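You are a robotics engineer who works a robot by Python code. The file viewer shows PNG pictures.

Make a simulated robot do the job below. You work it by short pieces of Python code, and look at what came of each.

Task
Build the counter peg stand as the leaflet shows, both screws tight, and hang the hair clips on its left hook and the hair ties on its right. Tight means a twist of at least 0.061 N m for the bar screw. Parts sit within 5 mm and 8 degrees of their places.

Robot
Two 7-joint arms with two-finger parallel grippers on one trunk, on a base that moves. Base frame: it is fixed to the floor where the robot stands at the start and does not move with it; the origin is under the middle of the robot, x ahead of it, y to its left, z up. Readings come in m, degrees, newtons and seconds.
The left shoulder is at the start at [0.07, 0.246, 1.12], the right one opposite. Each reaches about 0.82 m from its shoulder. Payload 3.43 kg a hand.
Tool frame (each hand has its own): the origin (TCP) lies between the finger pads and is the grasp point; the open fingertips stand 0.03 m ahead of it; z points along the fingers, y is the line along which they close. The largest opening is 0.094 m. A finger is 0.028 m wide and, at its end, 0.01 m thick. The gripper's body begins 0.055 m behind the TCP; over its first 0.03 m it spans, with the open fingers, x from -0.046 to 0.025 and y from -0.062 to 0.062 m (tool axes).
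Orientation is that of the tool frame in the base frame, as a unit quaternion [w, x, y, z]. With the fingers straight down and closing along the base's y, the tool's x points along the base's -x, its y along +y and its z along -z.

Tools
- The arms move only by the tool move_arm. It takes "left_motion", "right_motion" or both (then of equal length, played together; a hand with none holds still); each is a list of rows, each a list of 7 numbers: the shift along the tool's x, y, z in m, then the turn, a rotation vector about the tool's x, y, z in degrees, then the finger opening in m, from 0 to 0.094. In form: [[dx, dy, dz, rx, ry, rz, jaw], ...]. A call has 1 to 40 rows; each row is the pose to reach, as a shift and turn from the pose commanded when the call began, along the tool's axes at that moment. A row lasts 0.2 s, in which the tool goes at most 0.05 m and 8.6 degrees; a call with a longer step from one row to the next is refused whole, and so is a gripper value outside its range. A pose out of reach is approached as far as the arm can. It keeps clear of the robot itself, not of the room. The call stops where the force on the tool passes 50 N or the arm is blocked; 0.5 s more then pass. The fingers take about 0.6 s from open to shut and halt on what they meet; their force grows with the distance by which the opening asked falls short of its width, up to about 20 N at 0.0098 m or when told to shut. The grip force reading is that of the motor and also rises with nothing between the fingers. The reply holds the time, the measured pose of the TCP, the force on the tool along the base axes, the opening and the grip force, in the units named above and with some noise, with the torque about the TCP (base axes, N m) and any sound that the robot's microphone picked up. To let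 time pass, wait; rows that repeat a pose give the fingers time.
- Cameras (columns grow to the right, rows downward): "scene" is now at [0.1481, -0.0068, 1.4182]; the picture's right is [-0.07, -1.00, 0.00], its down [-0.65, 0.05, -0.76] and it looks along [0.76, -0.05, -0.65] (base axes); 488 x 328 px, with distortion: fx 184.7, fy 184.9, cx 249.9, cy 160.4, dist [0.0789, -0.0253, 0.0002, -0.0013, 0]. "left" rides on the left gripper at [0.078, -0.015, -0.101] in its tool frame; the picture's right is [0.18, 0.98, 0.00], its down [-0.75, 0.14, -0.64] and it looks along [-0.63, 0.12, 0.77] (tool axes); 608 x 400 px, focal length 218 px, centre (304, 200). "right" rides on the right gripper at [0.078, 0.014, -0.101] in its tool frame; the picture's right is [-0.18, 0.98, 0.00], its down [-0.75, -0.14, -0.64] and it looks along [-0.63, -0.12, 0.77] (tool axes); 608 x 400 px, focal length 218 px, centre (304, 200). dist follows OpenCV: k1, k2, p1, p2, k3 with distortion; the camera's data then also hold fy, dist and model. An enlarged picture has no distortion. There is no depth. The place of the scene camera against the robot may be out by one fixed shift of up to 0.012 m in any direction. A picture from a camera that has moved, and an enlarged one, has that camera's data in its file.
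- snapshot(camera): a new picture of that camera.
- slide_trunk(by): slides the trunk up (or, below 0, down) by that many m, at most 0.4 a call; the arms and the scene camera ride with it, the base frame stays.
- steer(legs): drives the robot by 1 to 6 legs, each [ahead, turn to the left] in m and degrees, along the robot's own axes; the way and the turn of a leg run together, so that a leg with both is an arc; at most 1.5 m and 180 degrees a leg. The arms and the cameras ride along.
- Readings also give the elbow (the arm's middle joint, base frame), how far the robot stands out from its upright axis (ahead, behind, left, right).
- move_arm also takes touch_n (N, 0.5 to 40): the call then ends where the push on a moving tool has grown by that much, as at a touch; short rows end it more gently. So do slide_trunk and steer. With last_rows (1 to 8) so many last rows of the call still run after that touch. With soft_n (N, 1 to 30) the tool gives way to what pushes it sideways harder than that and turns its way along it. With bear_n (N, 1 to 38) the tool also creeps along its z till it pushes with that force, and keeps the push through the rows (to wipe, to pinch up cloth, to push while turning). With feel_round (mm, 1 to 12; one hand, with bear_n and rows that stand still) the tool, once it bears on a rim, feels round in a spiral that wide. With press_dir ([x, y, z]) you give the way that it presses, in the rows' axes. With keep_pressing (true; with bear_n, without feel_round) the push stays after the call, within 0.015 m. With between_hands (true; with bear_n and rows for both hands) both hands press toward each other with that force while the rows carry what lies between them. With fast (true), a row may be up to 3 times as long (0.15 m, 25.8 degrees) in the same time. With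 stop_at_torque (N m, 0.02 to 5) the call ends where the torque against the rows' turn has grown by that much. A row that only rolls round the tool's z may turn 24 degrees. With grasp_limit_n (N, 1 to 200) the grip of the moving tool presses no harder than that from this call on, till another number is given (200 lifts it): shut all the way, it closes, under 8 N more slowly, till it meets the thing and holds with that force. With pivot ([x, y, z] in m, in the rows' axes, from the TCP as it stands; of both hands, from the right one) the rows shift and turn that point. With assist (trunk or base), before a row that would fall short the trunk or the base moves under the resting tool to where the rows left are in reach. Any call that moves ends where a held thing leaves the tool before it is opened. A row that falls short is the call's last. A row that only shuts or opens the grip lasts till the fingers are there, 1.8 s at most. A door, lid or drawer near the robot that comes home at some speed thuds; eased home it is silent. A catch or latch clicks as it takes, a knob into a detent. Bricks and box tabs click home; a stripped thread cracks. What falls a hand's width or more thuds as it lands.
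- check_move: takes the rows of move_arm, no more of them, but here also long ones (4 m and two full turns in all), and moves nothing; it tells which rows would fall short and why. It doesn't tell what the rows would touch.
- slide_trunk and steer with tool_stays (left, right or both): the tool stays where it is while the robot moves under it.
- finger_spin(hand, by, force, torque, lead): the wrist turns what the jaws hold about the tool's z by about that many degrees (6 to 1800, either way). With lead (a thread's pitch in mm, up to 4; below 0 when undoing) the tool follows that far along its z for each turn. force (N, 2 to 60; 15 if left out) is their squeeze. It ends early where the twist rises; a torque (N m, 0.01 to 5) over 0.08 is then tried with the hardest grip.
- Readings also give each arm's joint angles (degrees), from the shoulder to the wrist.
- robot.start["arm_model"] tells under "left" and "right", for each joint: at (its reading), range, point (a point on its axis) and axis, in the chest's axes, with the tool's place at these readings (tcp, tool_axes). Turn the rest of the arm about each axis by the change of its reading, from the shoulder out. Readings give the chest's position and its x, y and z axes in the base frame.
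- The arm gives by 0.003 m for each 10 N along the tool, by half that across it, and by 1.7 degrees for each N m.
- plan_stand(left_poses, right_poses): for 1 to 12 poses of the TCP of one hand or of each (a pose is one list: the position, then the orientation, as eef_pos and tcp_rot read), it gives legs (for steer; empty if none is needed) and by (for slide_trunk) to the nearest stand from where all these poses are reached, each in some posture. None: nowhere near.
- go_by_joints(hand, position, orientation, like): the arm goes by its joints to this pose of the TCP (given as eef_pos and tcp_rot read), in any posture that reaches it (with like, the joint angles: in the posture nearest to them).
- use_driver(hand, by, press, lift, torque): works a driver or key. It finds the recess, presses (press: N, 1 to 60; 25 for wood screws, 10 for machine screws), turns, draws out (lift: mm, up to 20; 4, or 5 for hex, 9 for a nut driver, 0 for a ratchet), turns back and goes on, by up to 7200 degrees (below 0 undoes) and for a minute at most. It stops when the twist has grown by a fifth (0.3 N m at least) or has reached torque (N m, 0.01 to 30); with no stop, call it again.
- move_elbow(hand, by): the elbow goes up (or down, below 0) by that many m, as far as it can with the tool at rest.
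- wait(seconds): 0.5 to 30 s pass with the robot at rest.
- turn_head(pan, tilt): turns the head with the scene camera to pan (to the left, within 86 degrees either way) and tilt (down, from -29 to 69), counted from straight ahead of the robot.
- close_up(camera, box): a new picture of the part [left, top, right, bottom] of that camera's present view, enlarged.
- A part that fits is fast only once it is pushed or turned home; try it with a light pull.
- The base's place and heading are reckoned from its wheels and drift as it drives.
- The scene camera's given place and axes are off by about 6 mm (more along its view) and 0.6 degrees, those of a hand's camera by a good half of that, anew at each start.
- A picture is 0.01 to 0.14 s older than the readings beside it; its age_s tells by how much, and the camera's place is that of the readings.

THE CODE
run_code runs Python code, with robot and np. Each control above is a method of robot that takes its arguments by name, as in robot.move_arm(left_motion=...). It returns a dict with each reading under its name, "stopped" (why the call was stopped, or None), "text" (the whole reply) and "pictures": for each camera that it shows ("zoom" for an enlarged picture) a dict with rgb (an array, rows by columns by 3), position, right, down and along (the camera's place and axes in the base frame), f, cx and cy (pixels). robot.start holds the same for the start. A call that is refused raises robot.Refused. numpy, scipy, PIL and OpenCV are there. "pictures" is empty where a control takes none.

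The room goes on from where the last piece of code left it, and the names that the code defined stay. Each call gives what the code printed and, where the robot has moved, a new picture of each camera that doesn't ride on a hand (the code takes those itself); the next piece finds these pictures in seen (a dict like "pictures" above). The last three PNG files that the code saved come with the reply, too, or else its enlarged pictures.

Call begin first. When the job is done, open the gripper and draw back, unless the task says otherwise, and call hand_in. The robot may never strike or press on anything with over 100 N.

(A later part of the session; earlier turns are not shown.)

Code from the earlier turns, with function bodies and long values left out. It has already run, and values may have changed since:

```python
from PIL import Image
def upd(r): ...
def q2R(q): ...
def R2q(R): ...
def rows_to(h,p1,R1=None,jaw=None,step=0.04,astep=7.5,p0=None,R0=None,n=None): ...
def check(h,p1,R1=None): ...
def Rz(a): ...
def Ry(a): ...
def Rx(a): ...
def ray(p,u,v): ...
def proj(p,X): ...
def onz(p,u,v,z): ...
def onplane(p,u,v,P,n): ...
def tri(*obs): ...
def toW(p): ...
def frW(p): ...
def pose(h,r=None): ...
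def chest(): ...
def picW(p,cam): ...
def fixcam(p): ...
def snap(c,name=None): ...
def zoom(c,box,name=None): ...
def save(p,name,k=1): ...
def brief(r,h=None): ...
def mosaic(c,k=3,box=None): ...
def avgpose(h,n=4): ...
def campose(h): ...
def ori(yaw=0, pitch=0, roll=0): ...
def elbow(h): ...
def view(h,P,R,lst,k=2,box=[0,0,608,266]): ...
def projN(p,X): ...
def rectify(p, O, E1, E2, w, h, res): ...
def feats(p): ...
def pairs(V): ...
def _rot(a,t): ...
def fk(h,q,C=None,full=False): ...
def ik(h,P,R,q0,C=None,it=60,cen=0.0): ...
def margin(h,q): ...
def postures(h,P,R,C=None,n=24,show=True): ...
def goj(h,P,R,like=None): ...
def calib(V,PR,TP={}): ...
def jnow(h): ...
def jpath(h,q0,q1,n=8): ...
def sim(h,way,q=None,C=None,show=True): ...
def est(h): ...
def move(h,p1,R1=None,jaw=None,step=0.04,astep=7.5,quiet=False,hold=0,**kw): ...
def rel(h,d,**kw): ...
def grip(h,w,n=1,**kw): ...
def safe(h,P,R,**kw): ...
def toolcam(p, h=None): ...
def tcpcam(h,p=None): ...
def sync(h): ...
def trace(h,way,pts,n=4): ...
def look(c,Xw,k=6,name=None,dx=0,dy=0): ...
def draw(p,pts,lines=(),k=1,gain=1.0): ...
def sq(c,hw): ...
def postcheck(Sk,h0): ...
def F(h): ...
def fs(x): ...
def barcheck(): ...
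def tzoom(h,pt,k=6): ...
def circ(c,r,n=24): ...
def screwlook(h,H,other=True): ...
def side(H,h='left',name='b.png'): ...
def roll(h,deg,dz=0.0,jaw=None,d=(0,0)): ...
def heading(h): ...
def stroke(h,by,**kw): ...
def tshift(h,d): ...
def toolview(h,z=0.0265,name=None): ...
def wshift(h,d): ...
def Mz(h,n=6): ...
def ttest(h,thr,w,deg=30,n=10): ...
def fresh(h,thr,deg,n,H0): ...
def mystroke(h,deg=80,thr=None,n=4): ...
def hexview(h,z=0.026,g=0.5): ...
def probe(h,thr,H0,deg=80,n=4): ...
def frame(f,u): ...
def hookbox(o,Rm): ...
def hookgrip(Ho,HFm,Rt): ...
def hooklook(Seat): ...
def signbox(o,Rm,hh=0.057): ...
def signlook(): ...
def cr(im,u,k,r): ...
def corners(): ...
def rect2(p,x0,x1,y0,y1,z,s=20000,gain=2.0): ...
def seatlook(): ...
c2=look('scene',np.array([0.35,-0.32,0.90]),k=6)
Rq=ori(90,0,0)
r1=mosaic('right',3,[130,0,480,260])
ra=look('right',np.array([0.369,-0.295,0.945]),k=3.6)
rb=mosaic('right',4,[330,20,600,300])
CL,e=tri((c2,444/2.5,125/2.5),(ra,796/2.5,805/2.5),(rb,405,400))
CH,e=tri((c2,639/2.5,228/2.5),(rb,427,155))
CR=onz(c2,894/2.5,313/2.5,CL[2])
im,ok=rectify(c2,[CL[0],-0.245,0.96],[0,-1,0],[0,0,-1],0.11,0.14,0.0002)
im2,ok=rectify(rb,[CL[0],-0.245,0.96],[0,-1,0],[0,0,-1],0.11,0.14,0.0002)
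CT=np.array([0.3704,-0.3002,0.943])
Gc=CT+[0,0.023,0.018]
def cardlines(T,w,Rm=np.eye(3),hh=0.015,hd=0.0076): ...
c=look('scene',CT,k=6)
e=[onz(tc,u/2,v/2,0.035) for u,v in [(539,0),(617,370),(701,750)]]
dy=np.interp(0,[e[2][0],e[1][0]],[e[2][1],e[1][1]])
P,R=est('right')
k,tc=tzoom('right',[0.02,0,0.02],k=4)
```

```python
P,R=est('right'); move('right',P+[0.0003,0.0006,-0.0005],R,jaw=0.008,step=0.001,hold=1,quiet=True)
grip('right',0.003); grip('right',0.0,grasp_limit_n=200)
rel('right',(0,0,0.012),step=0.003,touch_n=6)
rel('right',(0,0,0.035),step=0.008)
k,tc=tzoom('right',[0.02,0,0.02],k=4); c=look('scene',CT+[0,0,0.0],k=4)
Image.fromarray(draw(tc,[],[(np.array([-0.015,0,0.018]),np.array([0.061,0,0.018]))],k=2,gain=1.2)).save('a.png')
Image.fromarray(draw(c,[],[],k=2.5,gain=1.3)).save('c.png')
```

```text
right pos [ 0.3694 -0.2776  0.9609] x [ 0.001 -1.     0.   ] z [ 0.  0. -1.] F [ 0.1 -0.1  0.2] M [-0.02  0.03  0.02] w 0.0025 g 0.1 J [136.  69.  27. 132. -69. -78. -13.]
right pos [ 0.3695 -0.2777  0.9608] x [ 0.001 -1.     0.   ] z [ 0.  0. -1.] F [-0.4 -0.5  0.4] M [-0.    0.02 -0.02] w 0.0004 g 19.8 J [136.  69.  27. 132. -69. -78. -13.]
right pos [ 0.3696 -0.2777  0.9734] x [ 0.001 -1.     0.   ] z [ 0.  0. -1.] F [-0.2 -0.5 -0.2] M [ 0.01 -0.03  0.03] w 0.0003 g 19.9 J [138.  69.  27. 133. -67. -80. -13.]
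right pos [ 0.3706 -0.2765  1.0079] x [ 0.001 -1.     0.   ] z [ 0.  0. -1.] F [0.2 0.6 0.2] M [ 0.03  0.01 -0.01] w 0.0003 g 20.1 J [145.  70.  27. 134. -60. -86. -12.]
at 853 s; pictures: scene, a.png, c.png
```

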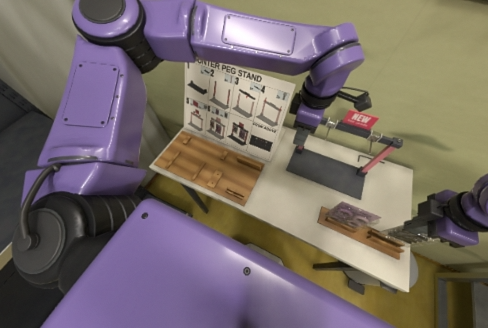

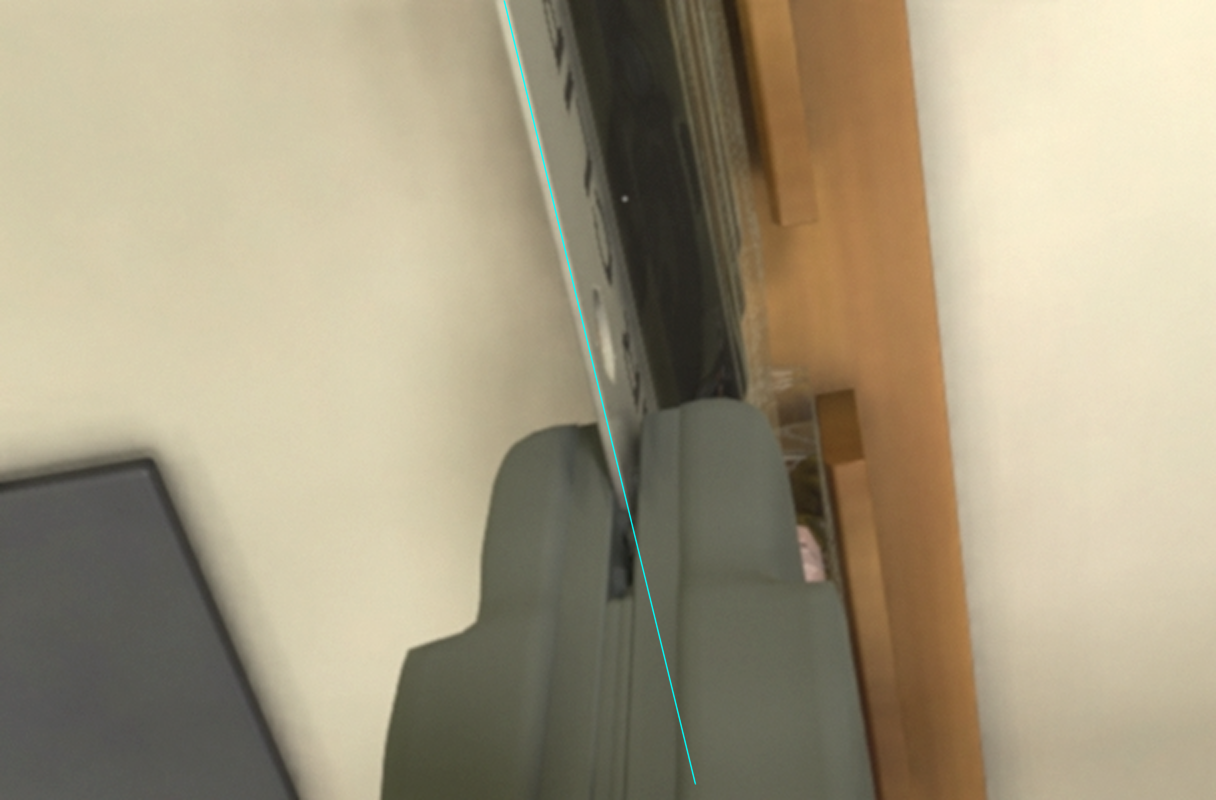

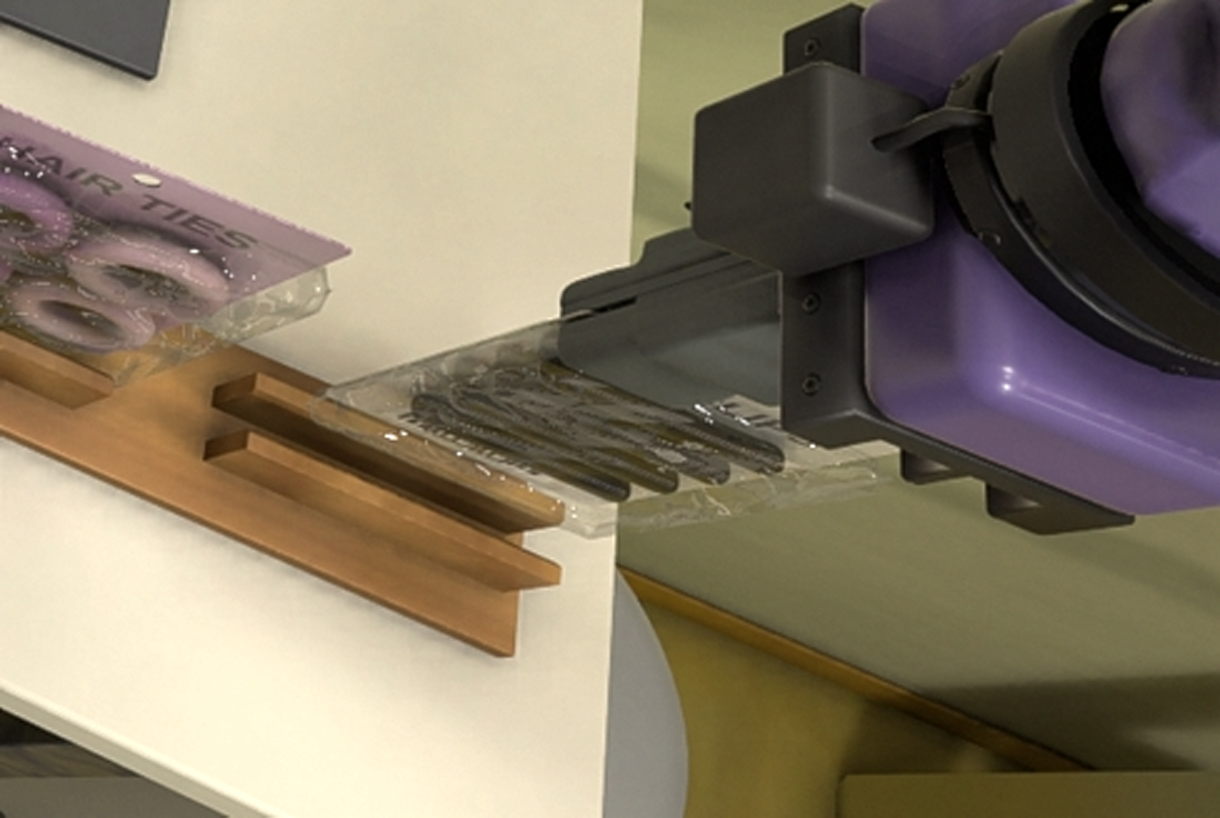

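```python
hole_t=onplane(tc,604/2,336/2,np.array([0,0.0003,0]),np.array([0,1,0])); print('hole in tool (grazing)',hole_t, onz(tc,604/2,336/2,0.0255))
wayL=[(np.array([0.43,0.16,1.08]),ori(170,0,0)),(np.array([0.42,0.22,1.07]),ori(250,10,0)),(np.array([0.43,0.2,1.05]),ori(-75,45,0))]
sim('left',wayL)
```

```text
hole in tool (grazing) [0.0231 0.0003 0.0248] [0.0228 0.0002 0.0255]
[0.43 0.16 1.08] [116.  50.  71. 119.  74. 100.  24.] err 0.0000 m 25 elbow [0.26 0.45 1.3 ]
[0.42 0.22 1.07] [114.  66.  70. 121.  78.  98.  92.] err 0.0000 m 23 elbow [0.21 0.5  1.27]
[0.43 0.2  1.05] [100.  84.  73. 126. 103.  56. 119.] err 0.0000 m 18 elbow [0.13 0.53 1.22]
at 853 s; pictures: none, as the robot has not moved
```

```python
wayL=[(np.array([0.44,0.15,1.08]),ori(170,0,0)),(np.array([0.44,0.19,1.07]),ori(250,10,0)),(np.array([0.47,0.17,1.04]),ori(-80,45,0))]
sim('left',wayL)
for P,R in wayL: safe('left',P,R,jaw=0.094)
hole_t=np.array([0.0229,0.0,0.0254])
TIP_L=np.array([0.518,-0.0205,1.0235])
def tcp_for(hp): return np.array(hp)-Rq@hole_t
wayR=[(np.array([0.445,-0.277,1.04]),Rq),(np.array([0.45,-0.10,1.05]),Rq),(tcp_for(TIP_L+[-0.03,0,0]),Rq)]
sim('right',wayR)
l=look('left',TIP_L,k=2); Image.fromarray(draw(l,[TIP_L],k=2,gain=1.3)).save('a.png')
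```

```text
[0.44 0.15 1.08] [115.  47.  71. 116.  75.  99.  25.] err 0.0000 m 28 elbow [0.27 0.44 1.31]
[0.44 0.19 1.07] [112.  59.  72. 116.  80.  95.  95.] err 0.0000 m 28 elbow [0.24 0.48 1.28]
[0.47 0.17 1.04] [ 93.  72.  79. 116. 106.  56. 114.] err 0.0000 m 28 elbow [0.19 0.51 1.22]
left pos [0.4419 0.149  1.0766] x [ 0.984 -0.177  0.006] z [ 0.006 -0.002 -1.   ] F [0.6 0.4 0. ] M [0.02 0.04 0.02] w 0.0942 g 0.0 J [108.  48.  78. 116.  69. 104.  23.]
   elbow [0.28 0.44 1.28]
left pos [0.439  0.1921 1.0695] x [ 0.334  0.926 -0.174] z [-0.062 -0.163 -0.985] F [ 0.2 -0.2  0.3] M [0.02 0.01 0.  ] w 0.0942 g 0.1 J [100.  60.  85. 116.  72. 103.  94.]
   elbow [0.24 0.48 1.25]
left pos [0.4683 0.1711 1.0415] x [-0.127  0.697 -0.706] z [ 0.122 -0.695 -0.708] F [-0.3 -0.3 -0.5] M [ 0.02 -0.04  0.01] w 0.0942 g 0.1 J [ 80.  72.  94. 116. 100.  61. 116.]
   elbow [0.19 0.51 1.2 ]
[ 0.445 -0.277  1.04 ] [136.  60.  40. 117. -49. -87. -19.] err 0.0000 m 18 elbow [ 0.2  -0.49  1.32]
[ 0.45 -0.1   1.05] [125.  31.  56. 110. -43. -80.  -2.] err 0.0000 m 27 elbow [ 0.29 -0.37  1.35]
[0.488 0.002 1.049] [117.  12.  62.  89. -37. -83.  -0.] err 0.0000 m 35 elbow [ 0.33 -0.28  1.34]
at 861 s; pictures: scene, a.png
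```

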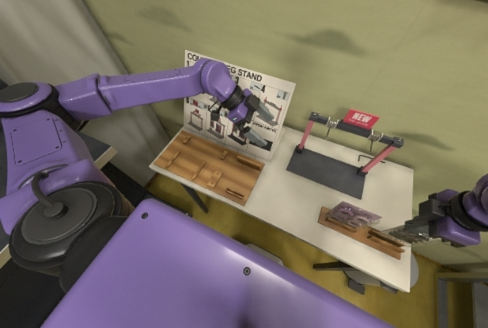

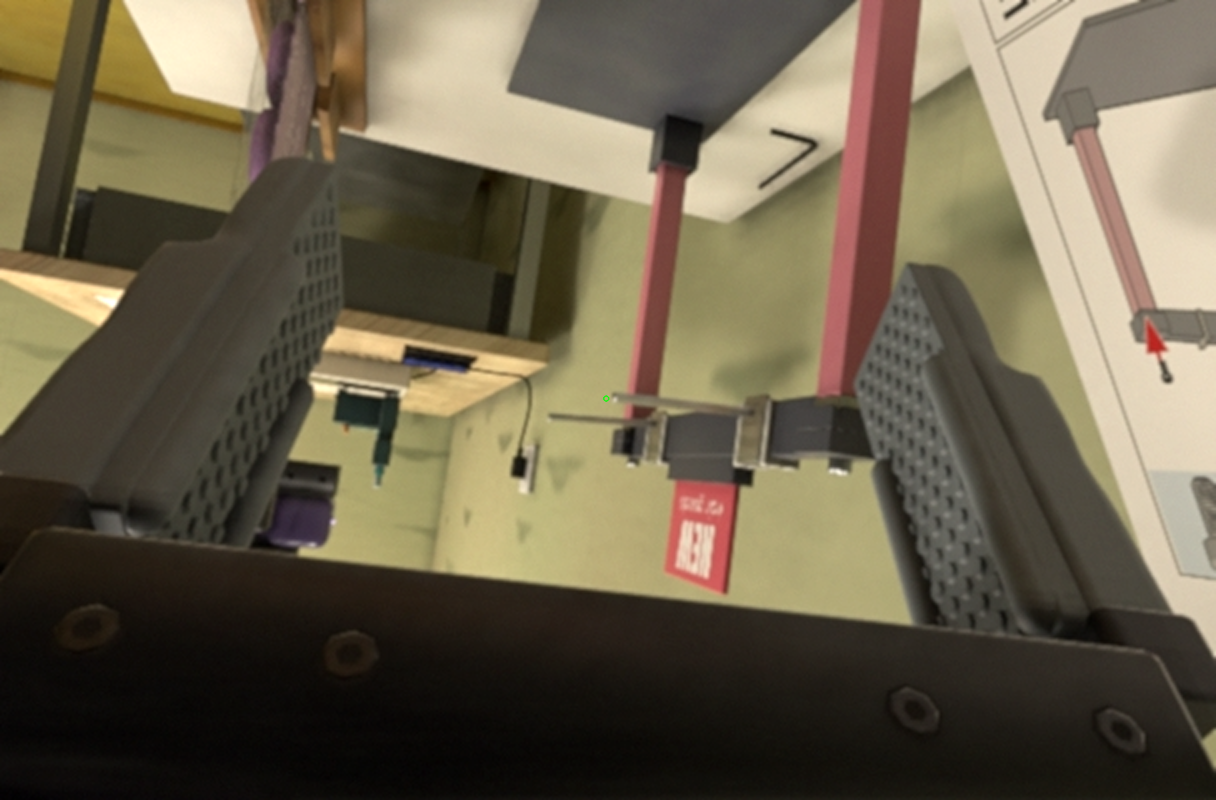

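```python
for P,R in wayR: safe('right',P,R,step=0.03)
move('right',tcp_for(TIP_L+[-0.014,0,0]),Rq,step=0.004,touch_n=2)
def peglook(T,ks=6):
    P,R=est('right'); hp=P+R@hole_t
    c=look('scene',T,k=6); l=look('left',T,k=6); k,tc=tzoom('right',hole_t+[0,-0.005,0],k=6)
    u=proj(c,T); Image.fromarray(cr(draw(c,[],k=6,gain=1.4),u,6,420)).save('c.png')
    u=proj(l,T); Image.fromarray(cr(draw(l,[],k=5,gain=1.4),u,5,400)[::-1,::-1]).save('b.png')
    Image.fromarray(draw(tc,[hole_t],k=2,gain=1.3)).save('a.png')
    print('hole est',hp,'scene crop origin',(proj(c,T)*6).astype(int)-420)
    return c,l,k,tc
c,l,k,tc=peglook(TIP_L)
```

```text
right pos [ 0.4451 -0.2769  1.0397] x [-0.002 -1.     0.   ] z [ 0.  0. -1.] F [ 0.5 -0.  -0.4] M [-0.01  0.01  0.04] w 0.0003 g 19.9 J [138.  58.  36. 117. -49. -84. -21.]
   elbow [ 0.2  -0.48  1.33]
right pos [ 0.4499 -0.0985  1.0522] x [-0.002 -1.     0.001] z [ 0.001 -0.001 -1.   ] F [ 0.3  0.5 -0.2] M [0.01 0.   0.01] w 0.0003 g 20.0 J [130.  28.  50. 110. -40. -75.  -6.]
   elbow [ 0.29 -0.36  1.38]
right pos [ 0.4865 -0.0009  1.0504] x [-0.003 -1.    -0.006] z [ 0.003  0.006 -1.   ] F [ 0.7 -0.  -0.5] M [ 0.01 -0.03 -0.01] w 0.0003 g 20.3 J [122.   9.  56.  90. -33. -77.  -5.]
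   elbow [ 0.32 -0.27  1.36]
right pos [0.5046 0.0039 1.0481] x [-0.002 -1.    -0.001] z [-0.007  0.001 -1.   ] F [-0.2 -0.9 -0.2] M [ 0.04  0.   -0.02] w 0.0003 g 19.9 J [120.   7.  55.  85. -32. -79.  -7.]
hole est [ 0.5041 -0.02    1.0233] scene crop origin [1063  559]
at 867 s; pictures: scene, c.png, b.png, a.png
```

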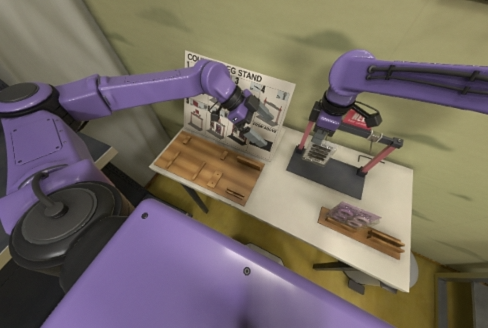

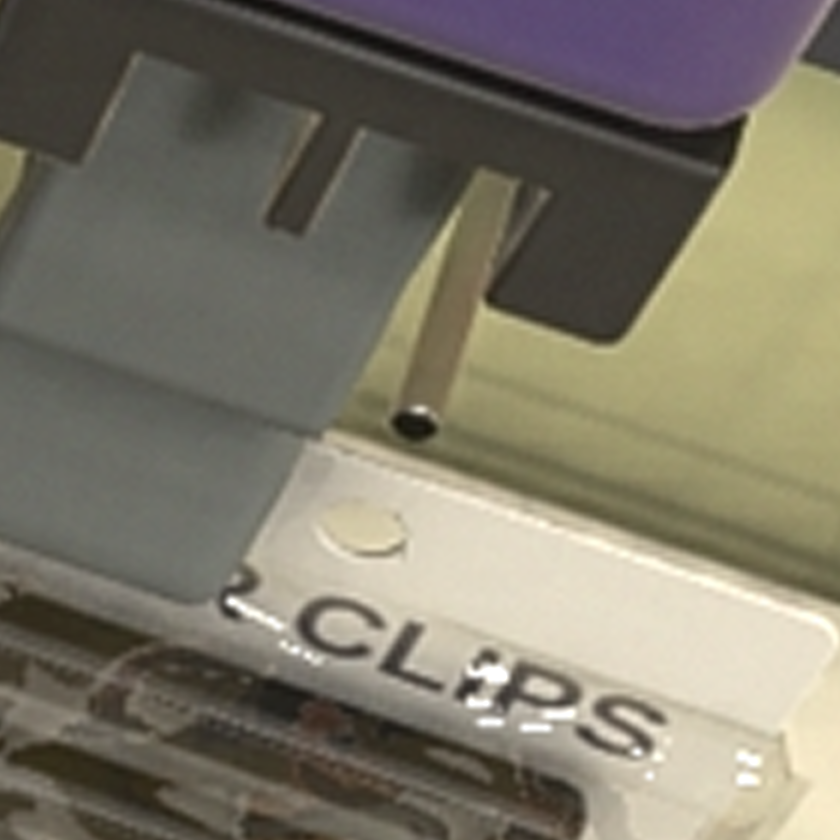

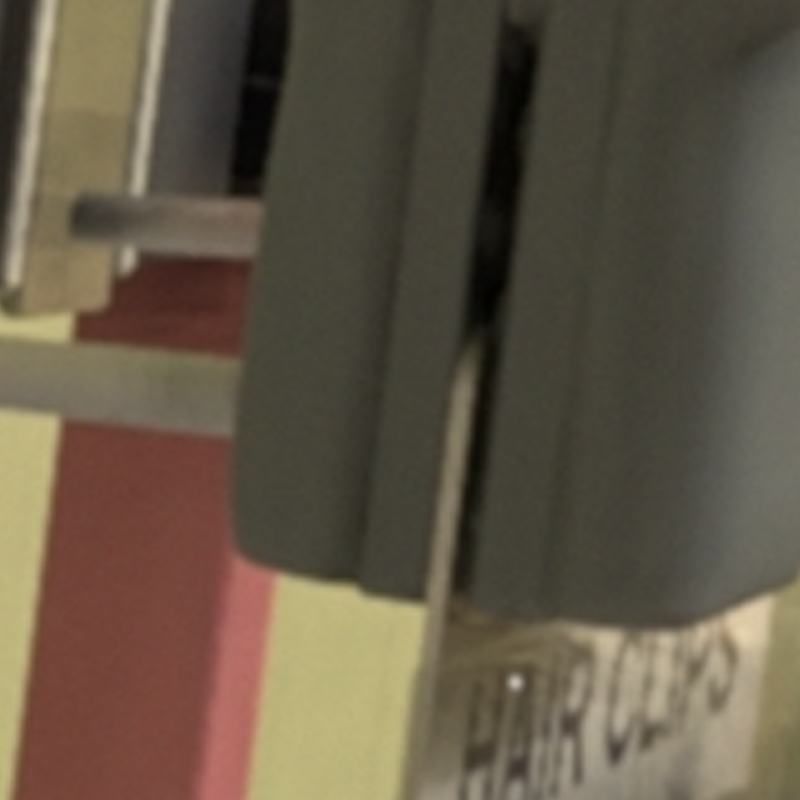

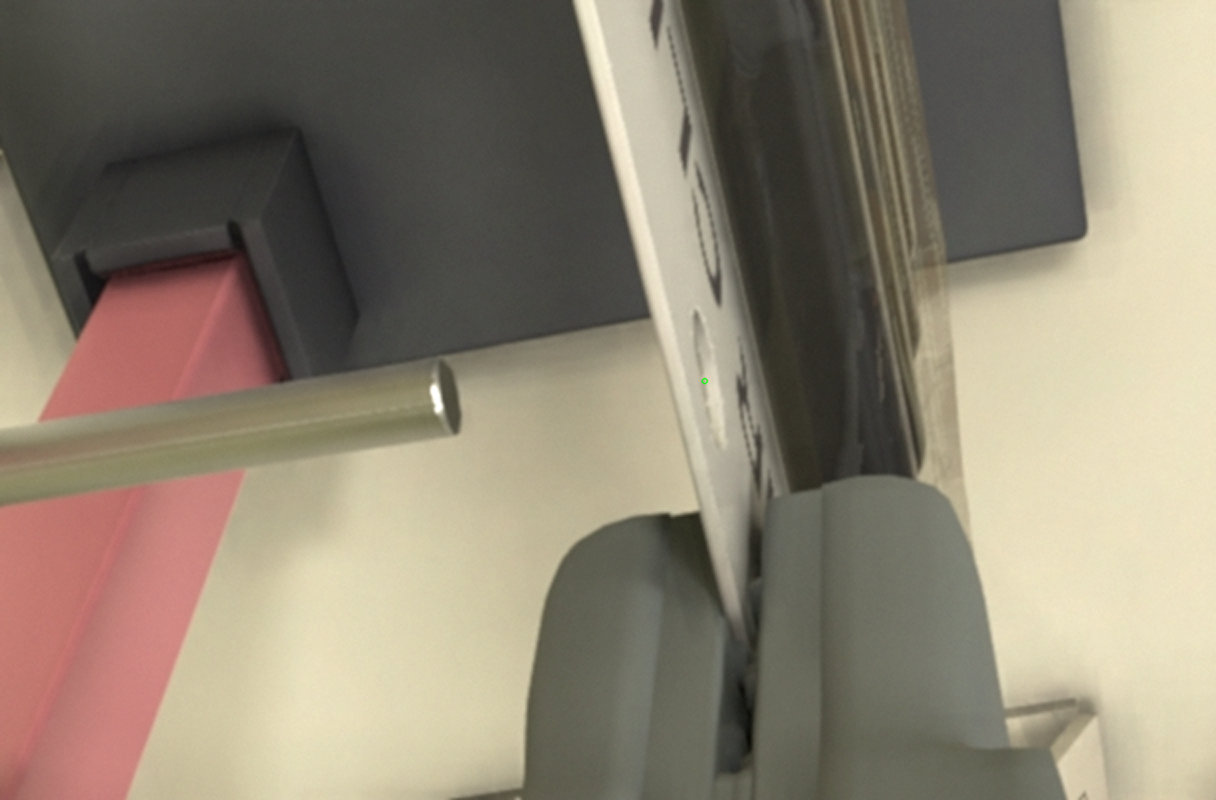

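```python
def pegoff(c,k,org,ts,hs,tr,hr):
    T,e1=tri((c,(ts[0]+org[0])/6,(ts[1]+org[1])/6),(k,tr[0]/2,tr[1]/2))
    H,e2=tri((c,(hs[0]+org[0])/6,(hs[1]+org[1])/6),(k,hr[0]/2,hr[1]/2))
    print('tip',T,e1,'hole',H,e2,'offset mm',np.round((T-H)*1000,1)); return T,H
T,H=pegoff(c,k,(1063,559),(415,423),(363,529),(448,398),(709,380))
```

```text
tip [ 0.5183 -0.0204  1.0224] [0.2 0.2] hole [ 0.5051 -0.0189  1.0229] [0.2 0.2] offset mm [13.2 -1.4 -0.5]
at 867 s; pictures: none, as the robot has not moved
```

```python
rel('right',(0.0095,-0.0014,-0.0005),step=0.002,touch_n=2)
TIP_L=T.copy()
c,l,k,tc=peglook(TIP_L)
```

```text
right pos [0.5136 0.0023 1.0463] x [-0.002 -1.    -0.003] z [-0.006  0.003 -1.   ] F [ 0.6 -0.9  0.1] M [0.06 0.02 0.  ] w 0.0003 g 20.1 J [119.   7.  56.  82. -32. -80.  -8.]
hole est [ 0.5135 -0.0212  1.0222] scene crop origin [1075  559]
at 868 s; pictures: scene, c.png, b.png, a.png
```

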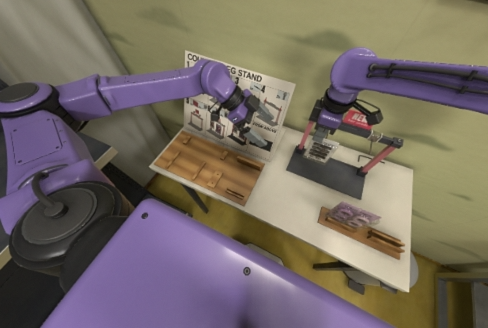

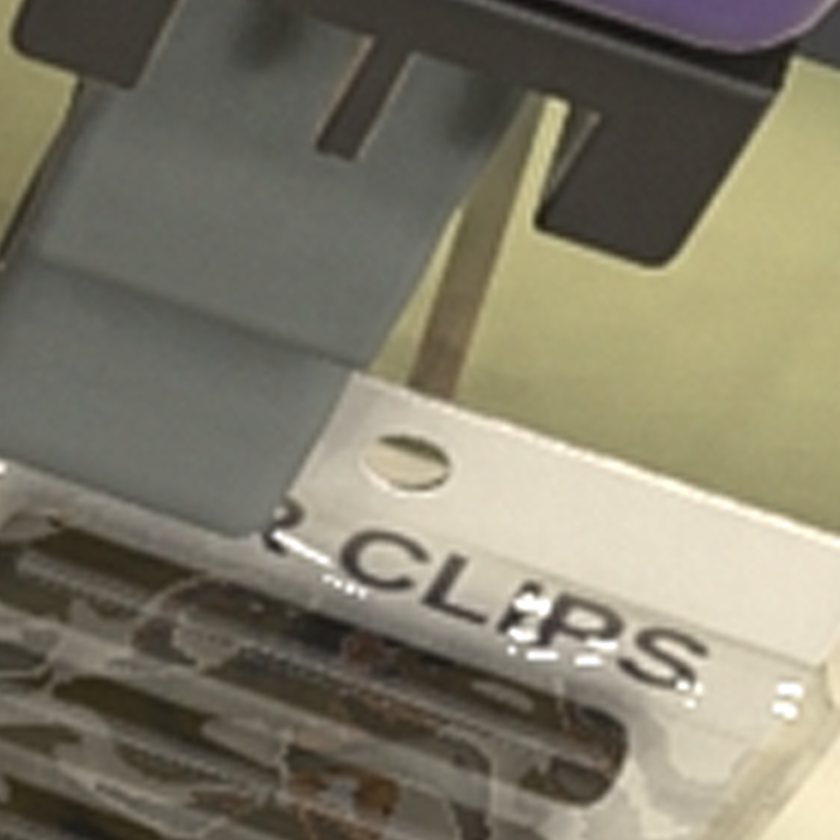

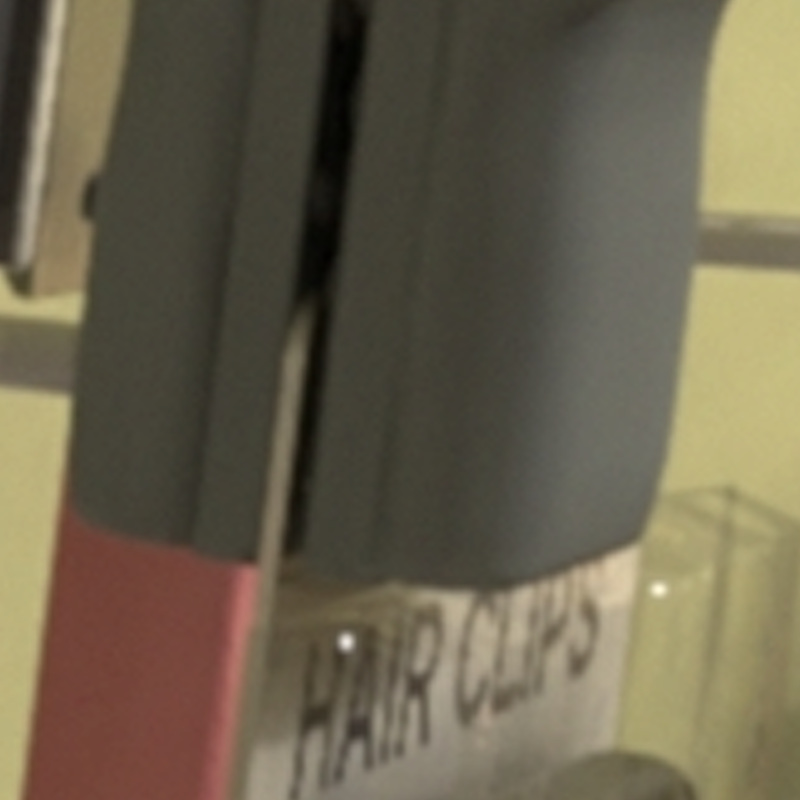

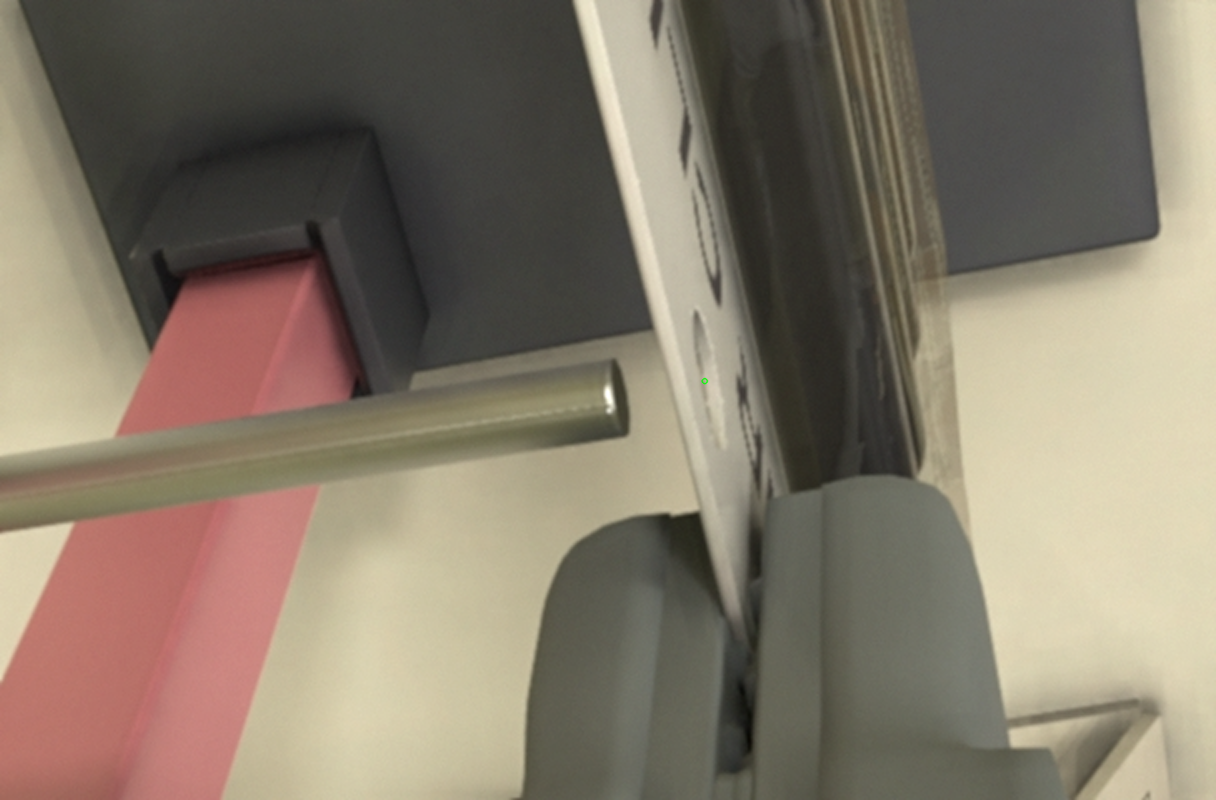

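```python
rel('right',(0.014,0,-0.0003),step=0.0015,touch_n=2)
c,l,k,tc=peglook(TIP_L)
```

```text
right pos [0.5299 0.002  1.0466] x [-0.002 -1.    -0.003] z [-0.006  0.003 -1.   ] F [ 1.2  0.  -1.1] M [-0.02 -0.   -0.04] w 0.0003 g 20.2 J [117.   6.  56.  78. -31. -82. -10.]
hole est [ 0.5282 -0.0211  1.0217] scene crop origin [1074  560]
at 870 s; pictures: scene, c.png, b.png, a.png
```

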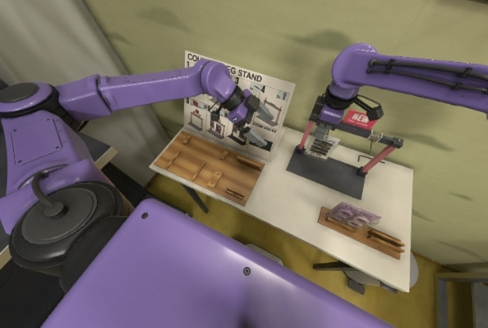

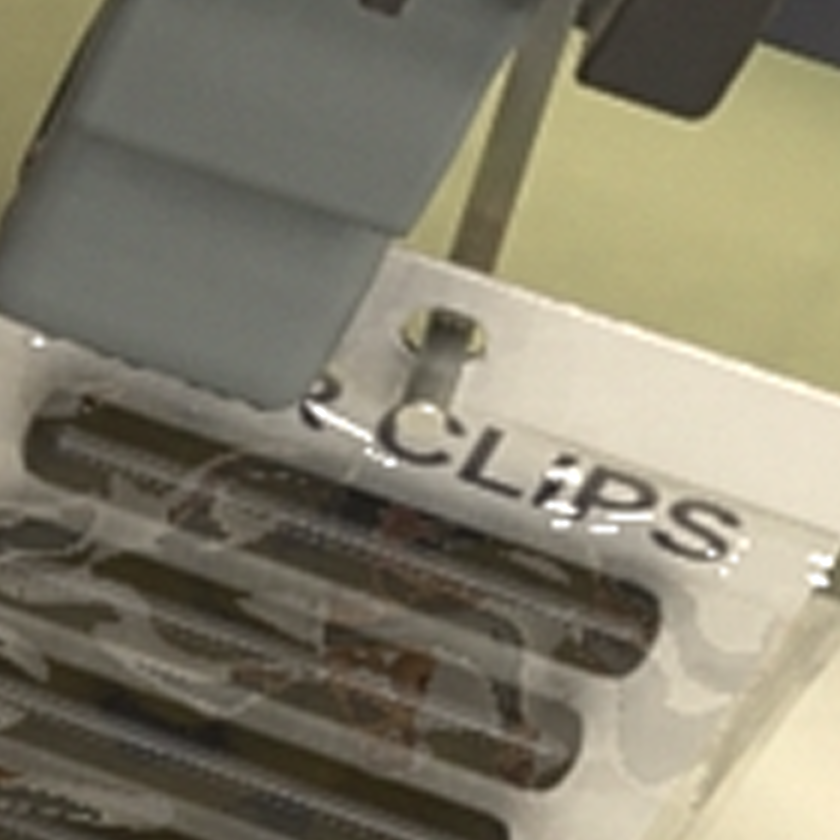

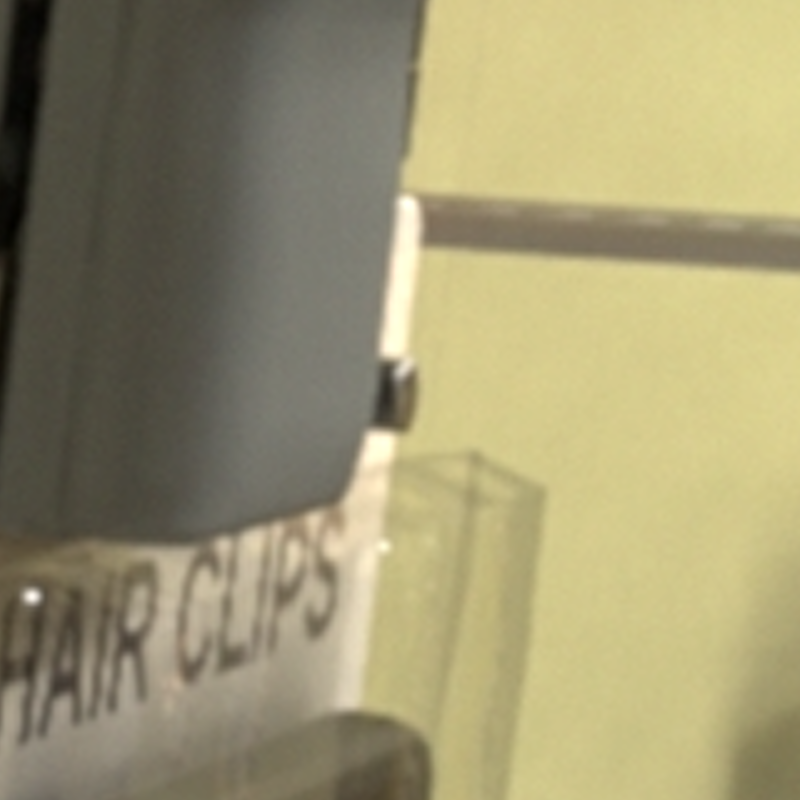

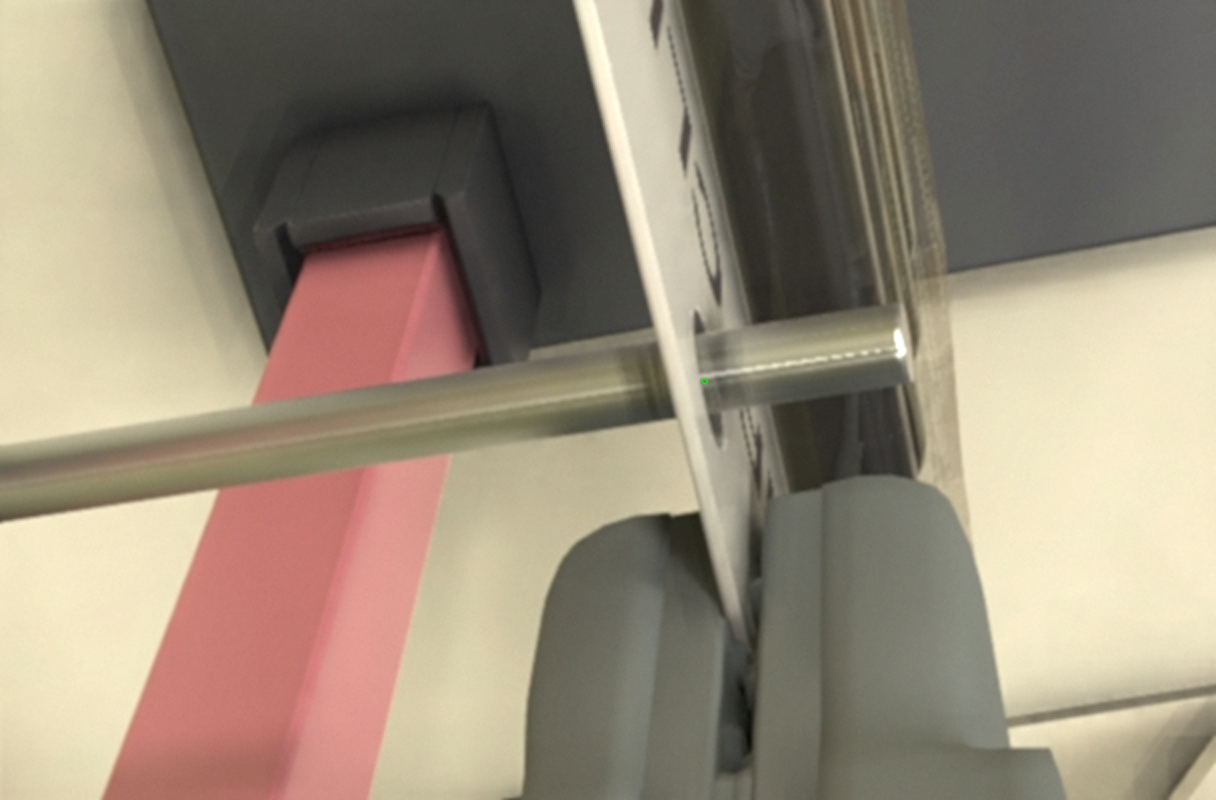

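```python
rel('right',(0.020,-0.0003,-0.0016),step=0.002,touch_n=2.5)
MID_L=np.array([0.549,-0.0204,1.0205])
c,l,k,tc=peglook(MID_L)
```

```text
right pos [0.5492 0.0017 1.0445] x [-0.002 -1.    -0.003] z [-0.006  0.003 -1.   ] F [ 0.3 -0.6 -0.7] M [ 0.01 -0.01 -0.03] w 0.0003 g 20.0 J [115.   4.  56.  72. -30. -84. -12.]
hole est [ 0.5485 -0.0213  1.0198] scene crop origin [1066  564]
at 873 s; pictures: scene, c.png, b.png, a.png
```

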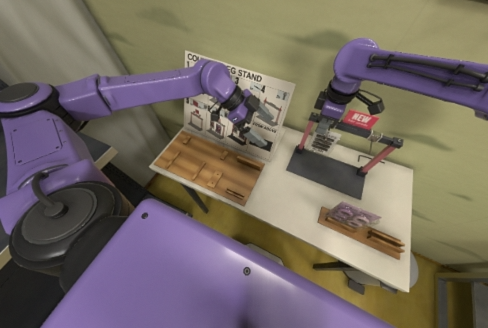

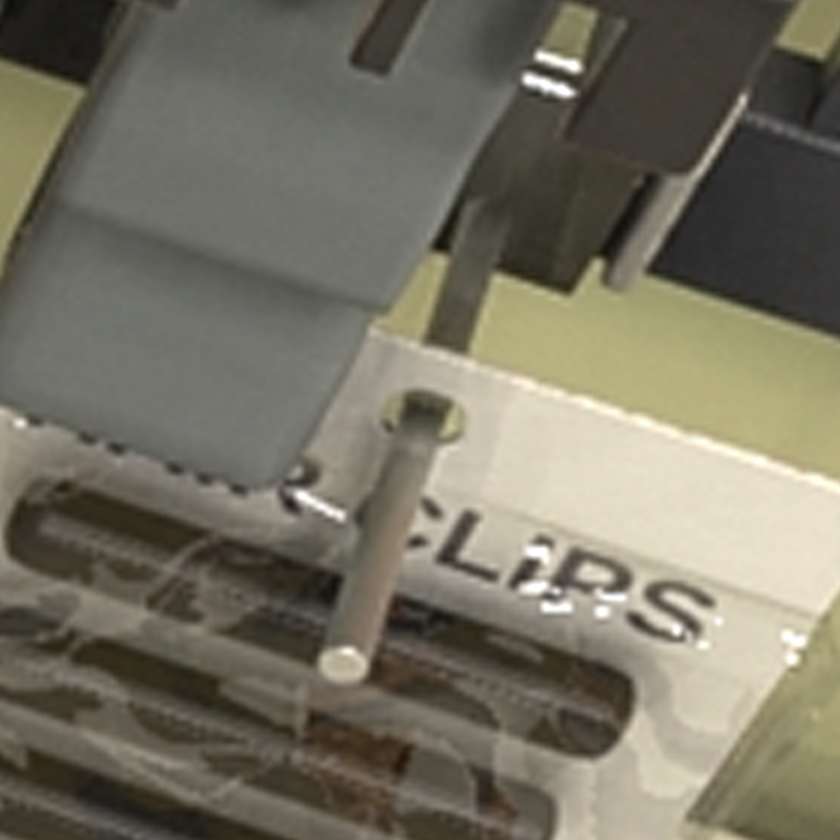

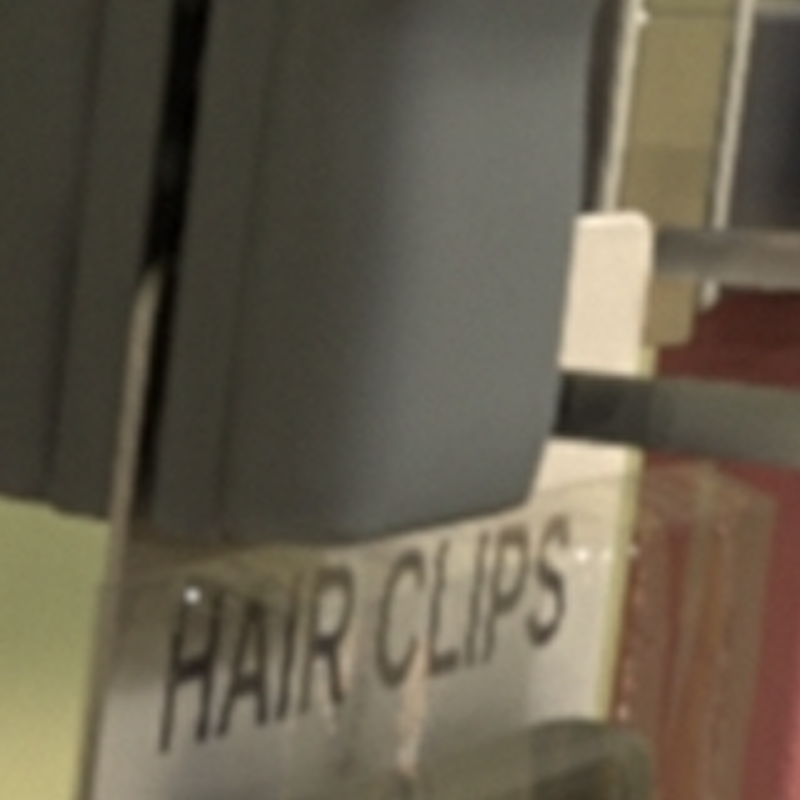

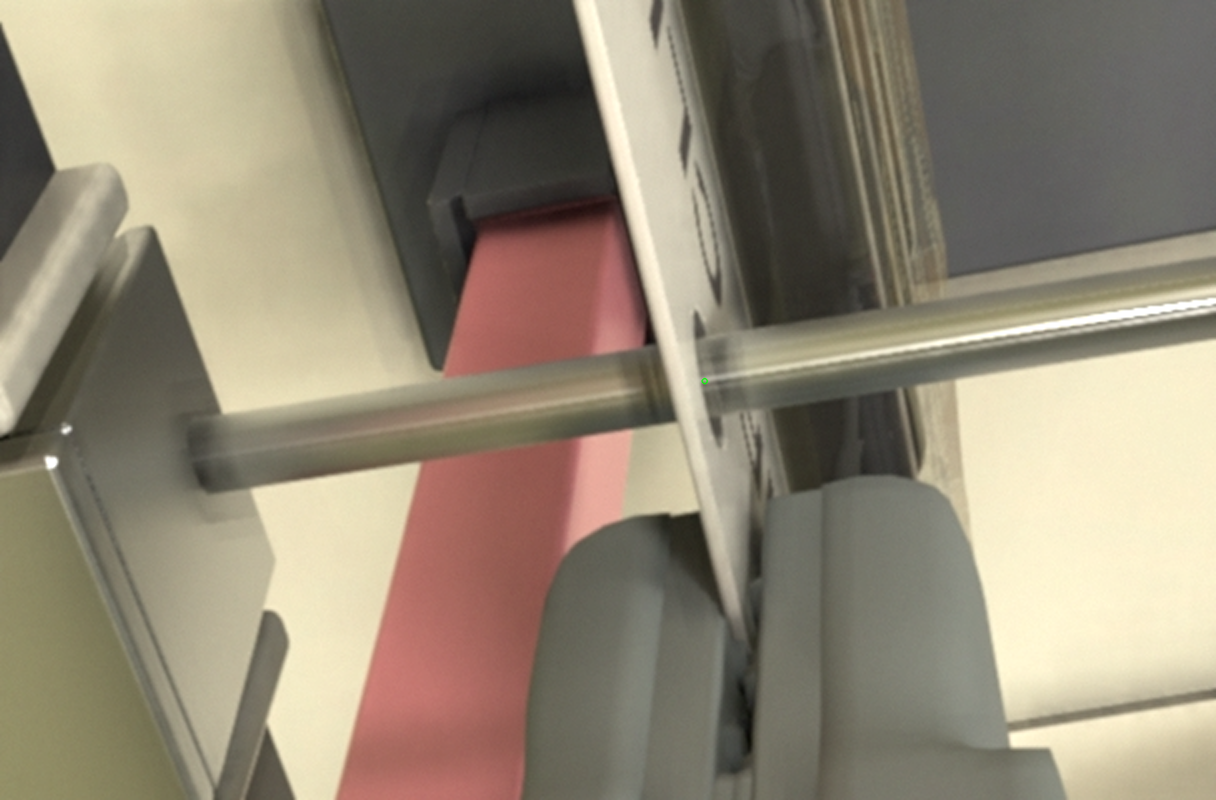

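```python
rel('right',(0.001,0,-0.001),step=0.0005,touch_n=2)
grip('right',0.004,n=3); grip('right',0.010,n=2)
rel('right',(0,0,0.024),step=0.004,touch_n=3)
rel('right',(-0.06,0,0.01),step=0.015)
c=look('scene',MID_L+[0,0,-0.03],k=5); l=look('left',MID_L+[0,0,-0.04],k=2.6)
Image.fromarray(draw(c,[],k=2.5,gain=1.3)).save('c.png'); Image.fromarray(draw(l,[],k=2,gain=1.3)[::-1,::-1]).save('b.png')
```

```text
right pos [0.5505 0.0013 1.0449] x [-0.002 -1.    -0.003] z [-0.006  0.003 -1.   ] F [-0.2  0.6 -0.4] M [-0.01 -0.   -0.02] w 0.0003 g 19.9 J [115.   4.  56.  72. -30. -84. -12.]
right pos [0.5503 0.0002 1.0435] x [-0.002 -1.    -0.003] z [-0.006  0.003 -1.   ] F [ 0.5 -0.1 -0.8] M [ 0.02  0.   -0.01] w 0.0043 g 0.0 J [115.   4.  56.  72. -30. -84. -13.]
right pos [ 0.55   -0.0003  1.0442] x [-0.    -1.     0.006] z [-0.005 -0.006 -1.   ] F [0.8 0.2 0. ] M [ 0.   -0.01 -0.04] w 0.0107 g 0.1 J [115.   4.  55.  72. -30. -84. -12.]
right pos [0.5503 0.0018 1.0673] x [-0.    -1.     0.006] z [-0.005 -0.006 -1.   ] F [-0.2 -0.  -0.2] M [ 0.   -0.02  0.  ] w 0.0107 g 0.0 J [116.   4.  57.  71. -28. -87. -11.]
right pos [0.4887 0.0002 1.077 ] x [-0.    -1.     0.006] z [-0.003 -0.006 -1.   ] F [ 0.5  0.2 -0.4] M [ 0.03  0.01 -0.03] w 0.0107 g 0.0 J [124.   9.  57.  89. -29. -82.  -5.]
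at 879 s; pictures: scene, c.png, b.png
```

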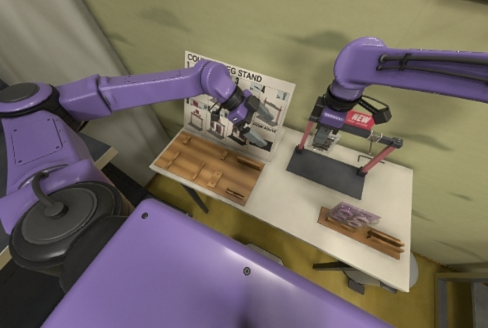

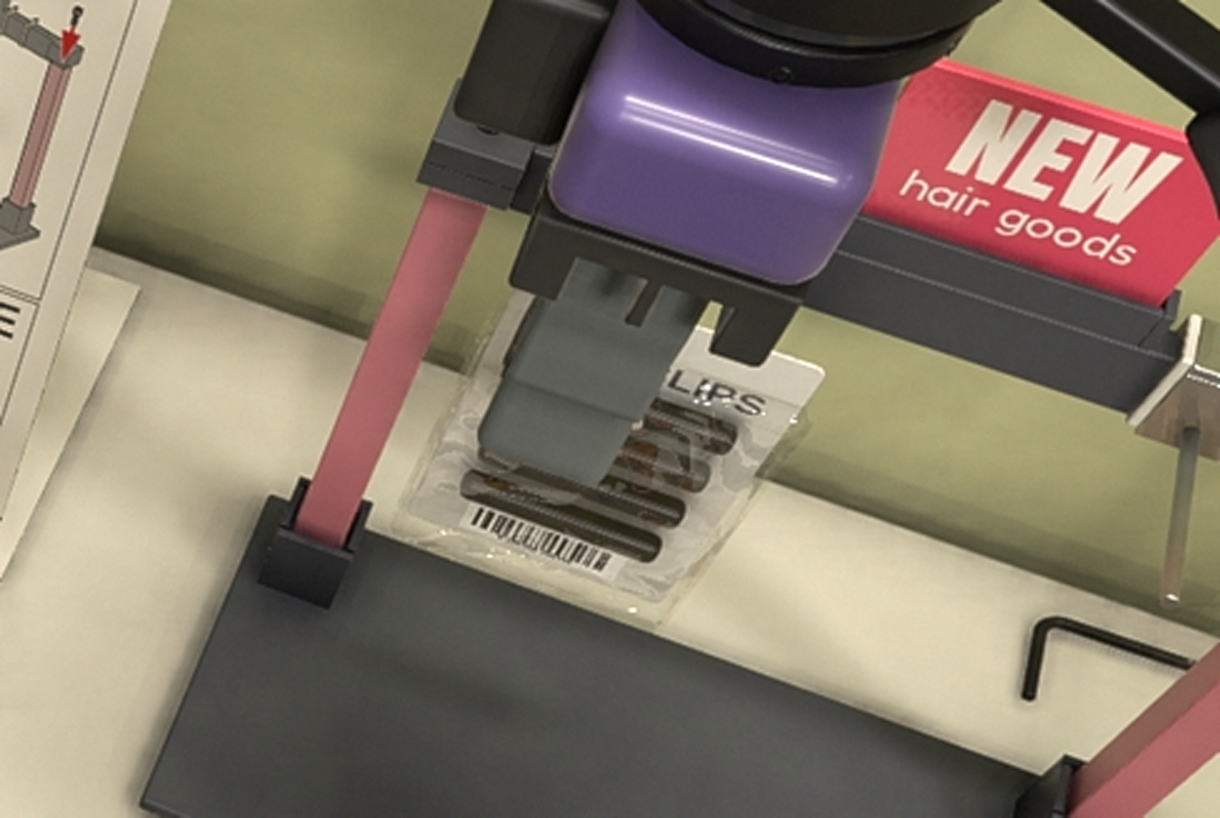

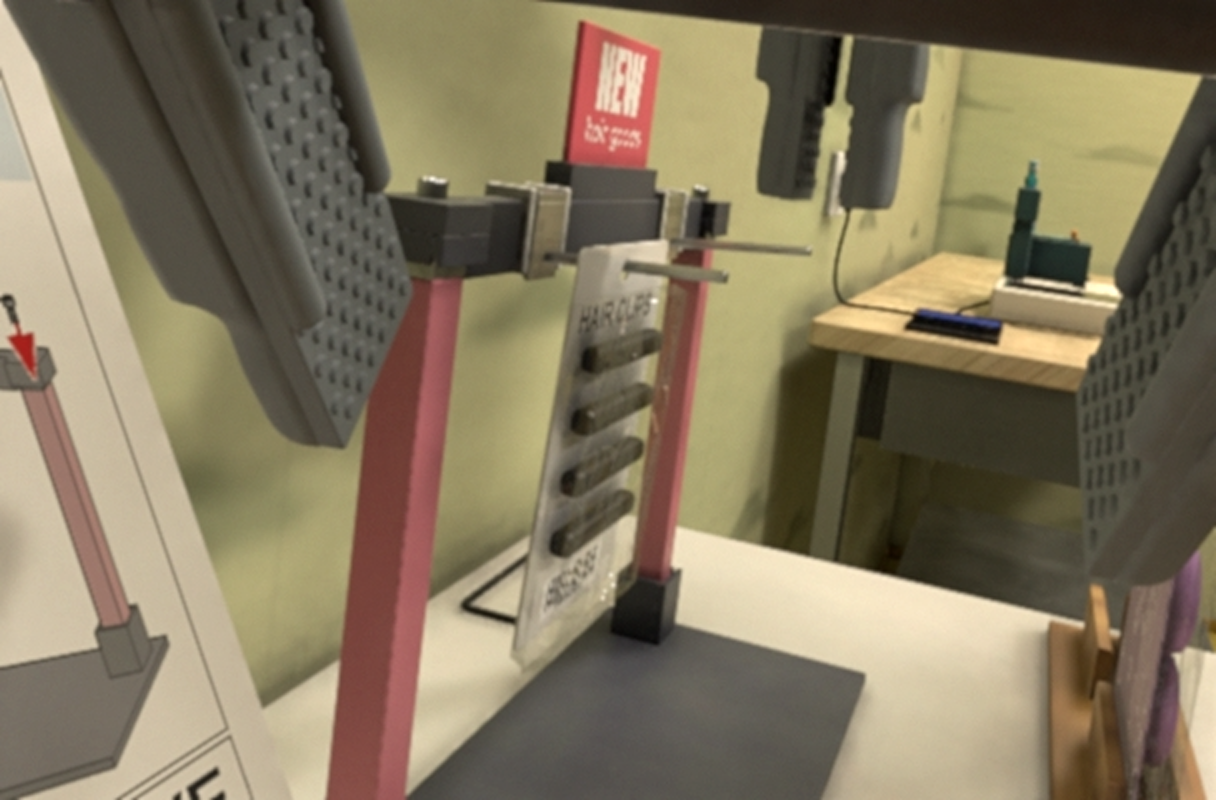

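```python
safe('right',np.array([0.45,-0.08,1.06]),Rq,jaw=0.0)
safe('right',np.array([0.445,-0.16,1.045]),Rq,hold=1)
rb=mosaic('right',3,[300,0,600,260]); c1=look('scene',np.array([0.36,-0.175,0.92]),k=6)
Image.fromarray(draw(rb,[],k=1.5,gain=1.1)).save('b.png'); Image.fromarray(draw(c1,[],k=2.5,gain=1.3)).save('c.png')
```

```text
right pos [ 0.4503 -0.083   1.0575] x [ 0.008 -1.    -0.001] z [ 0.001  0.001 -1.   ] F [0.4 0.1 0.2] M [-0.05  0.02 -0.01] w 0.0001 g 14.2 J [129.  25.  52. 108. -38. -76.  -5.]
   elbow [ 0.29 -0.35  1.38]
right pos [ 0.4461 -0.1593  1.0468] x [ 0.001 -1.    -0.001] z [ 0.001  0.001 -1.   ] F [ 0.2  0.2 -0.1] M [ 0.01 -0.01  0.01] w 0.0001 g 14.0 J [132.  38.  46. 115. -44. -77. -10.]
   elbow [ 0.26 -0.41  1.37]
at 881 s; pictures: scene, b.png, c.png
```

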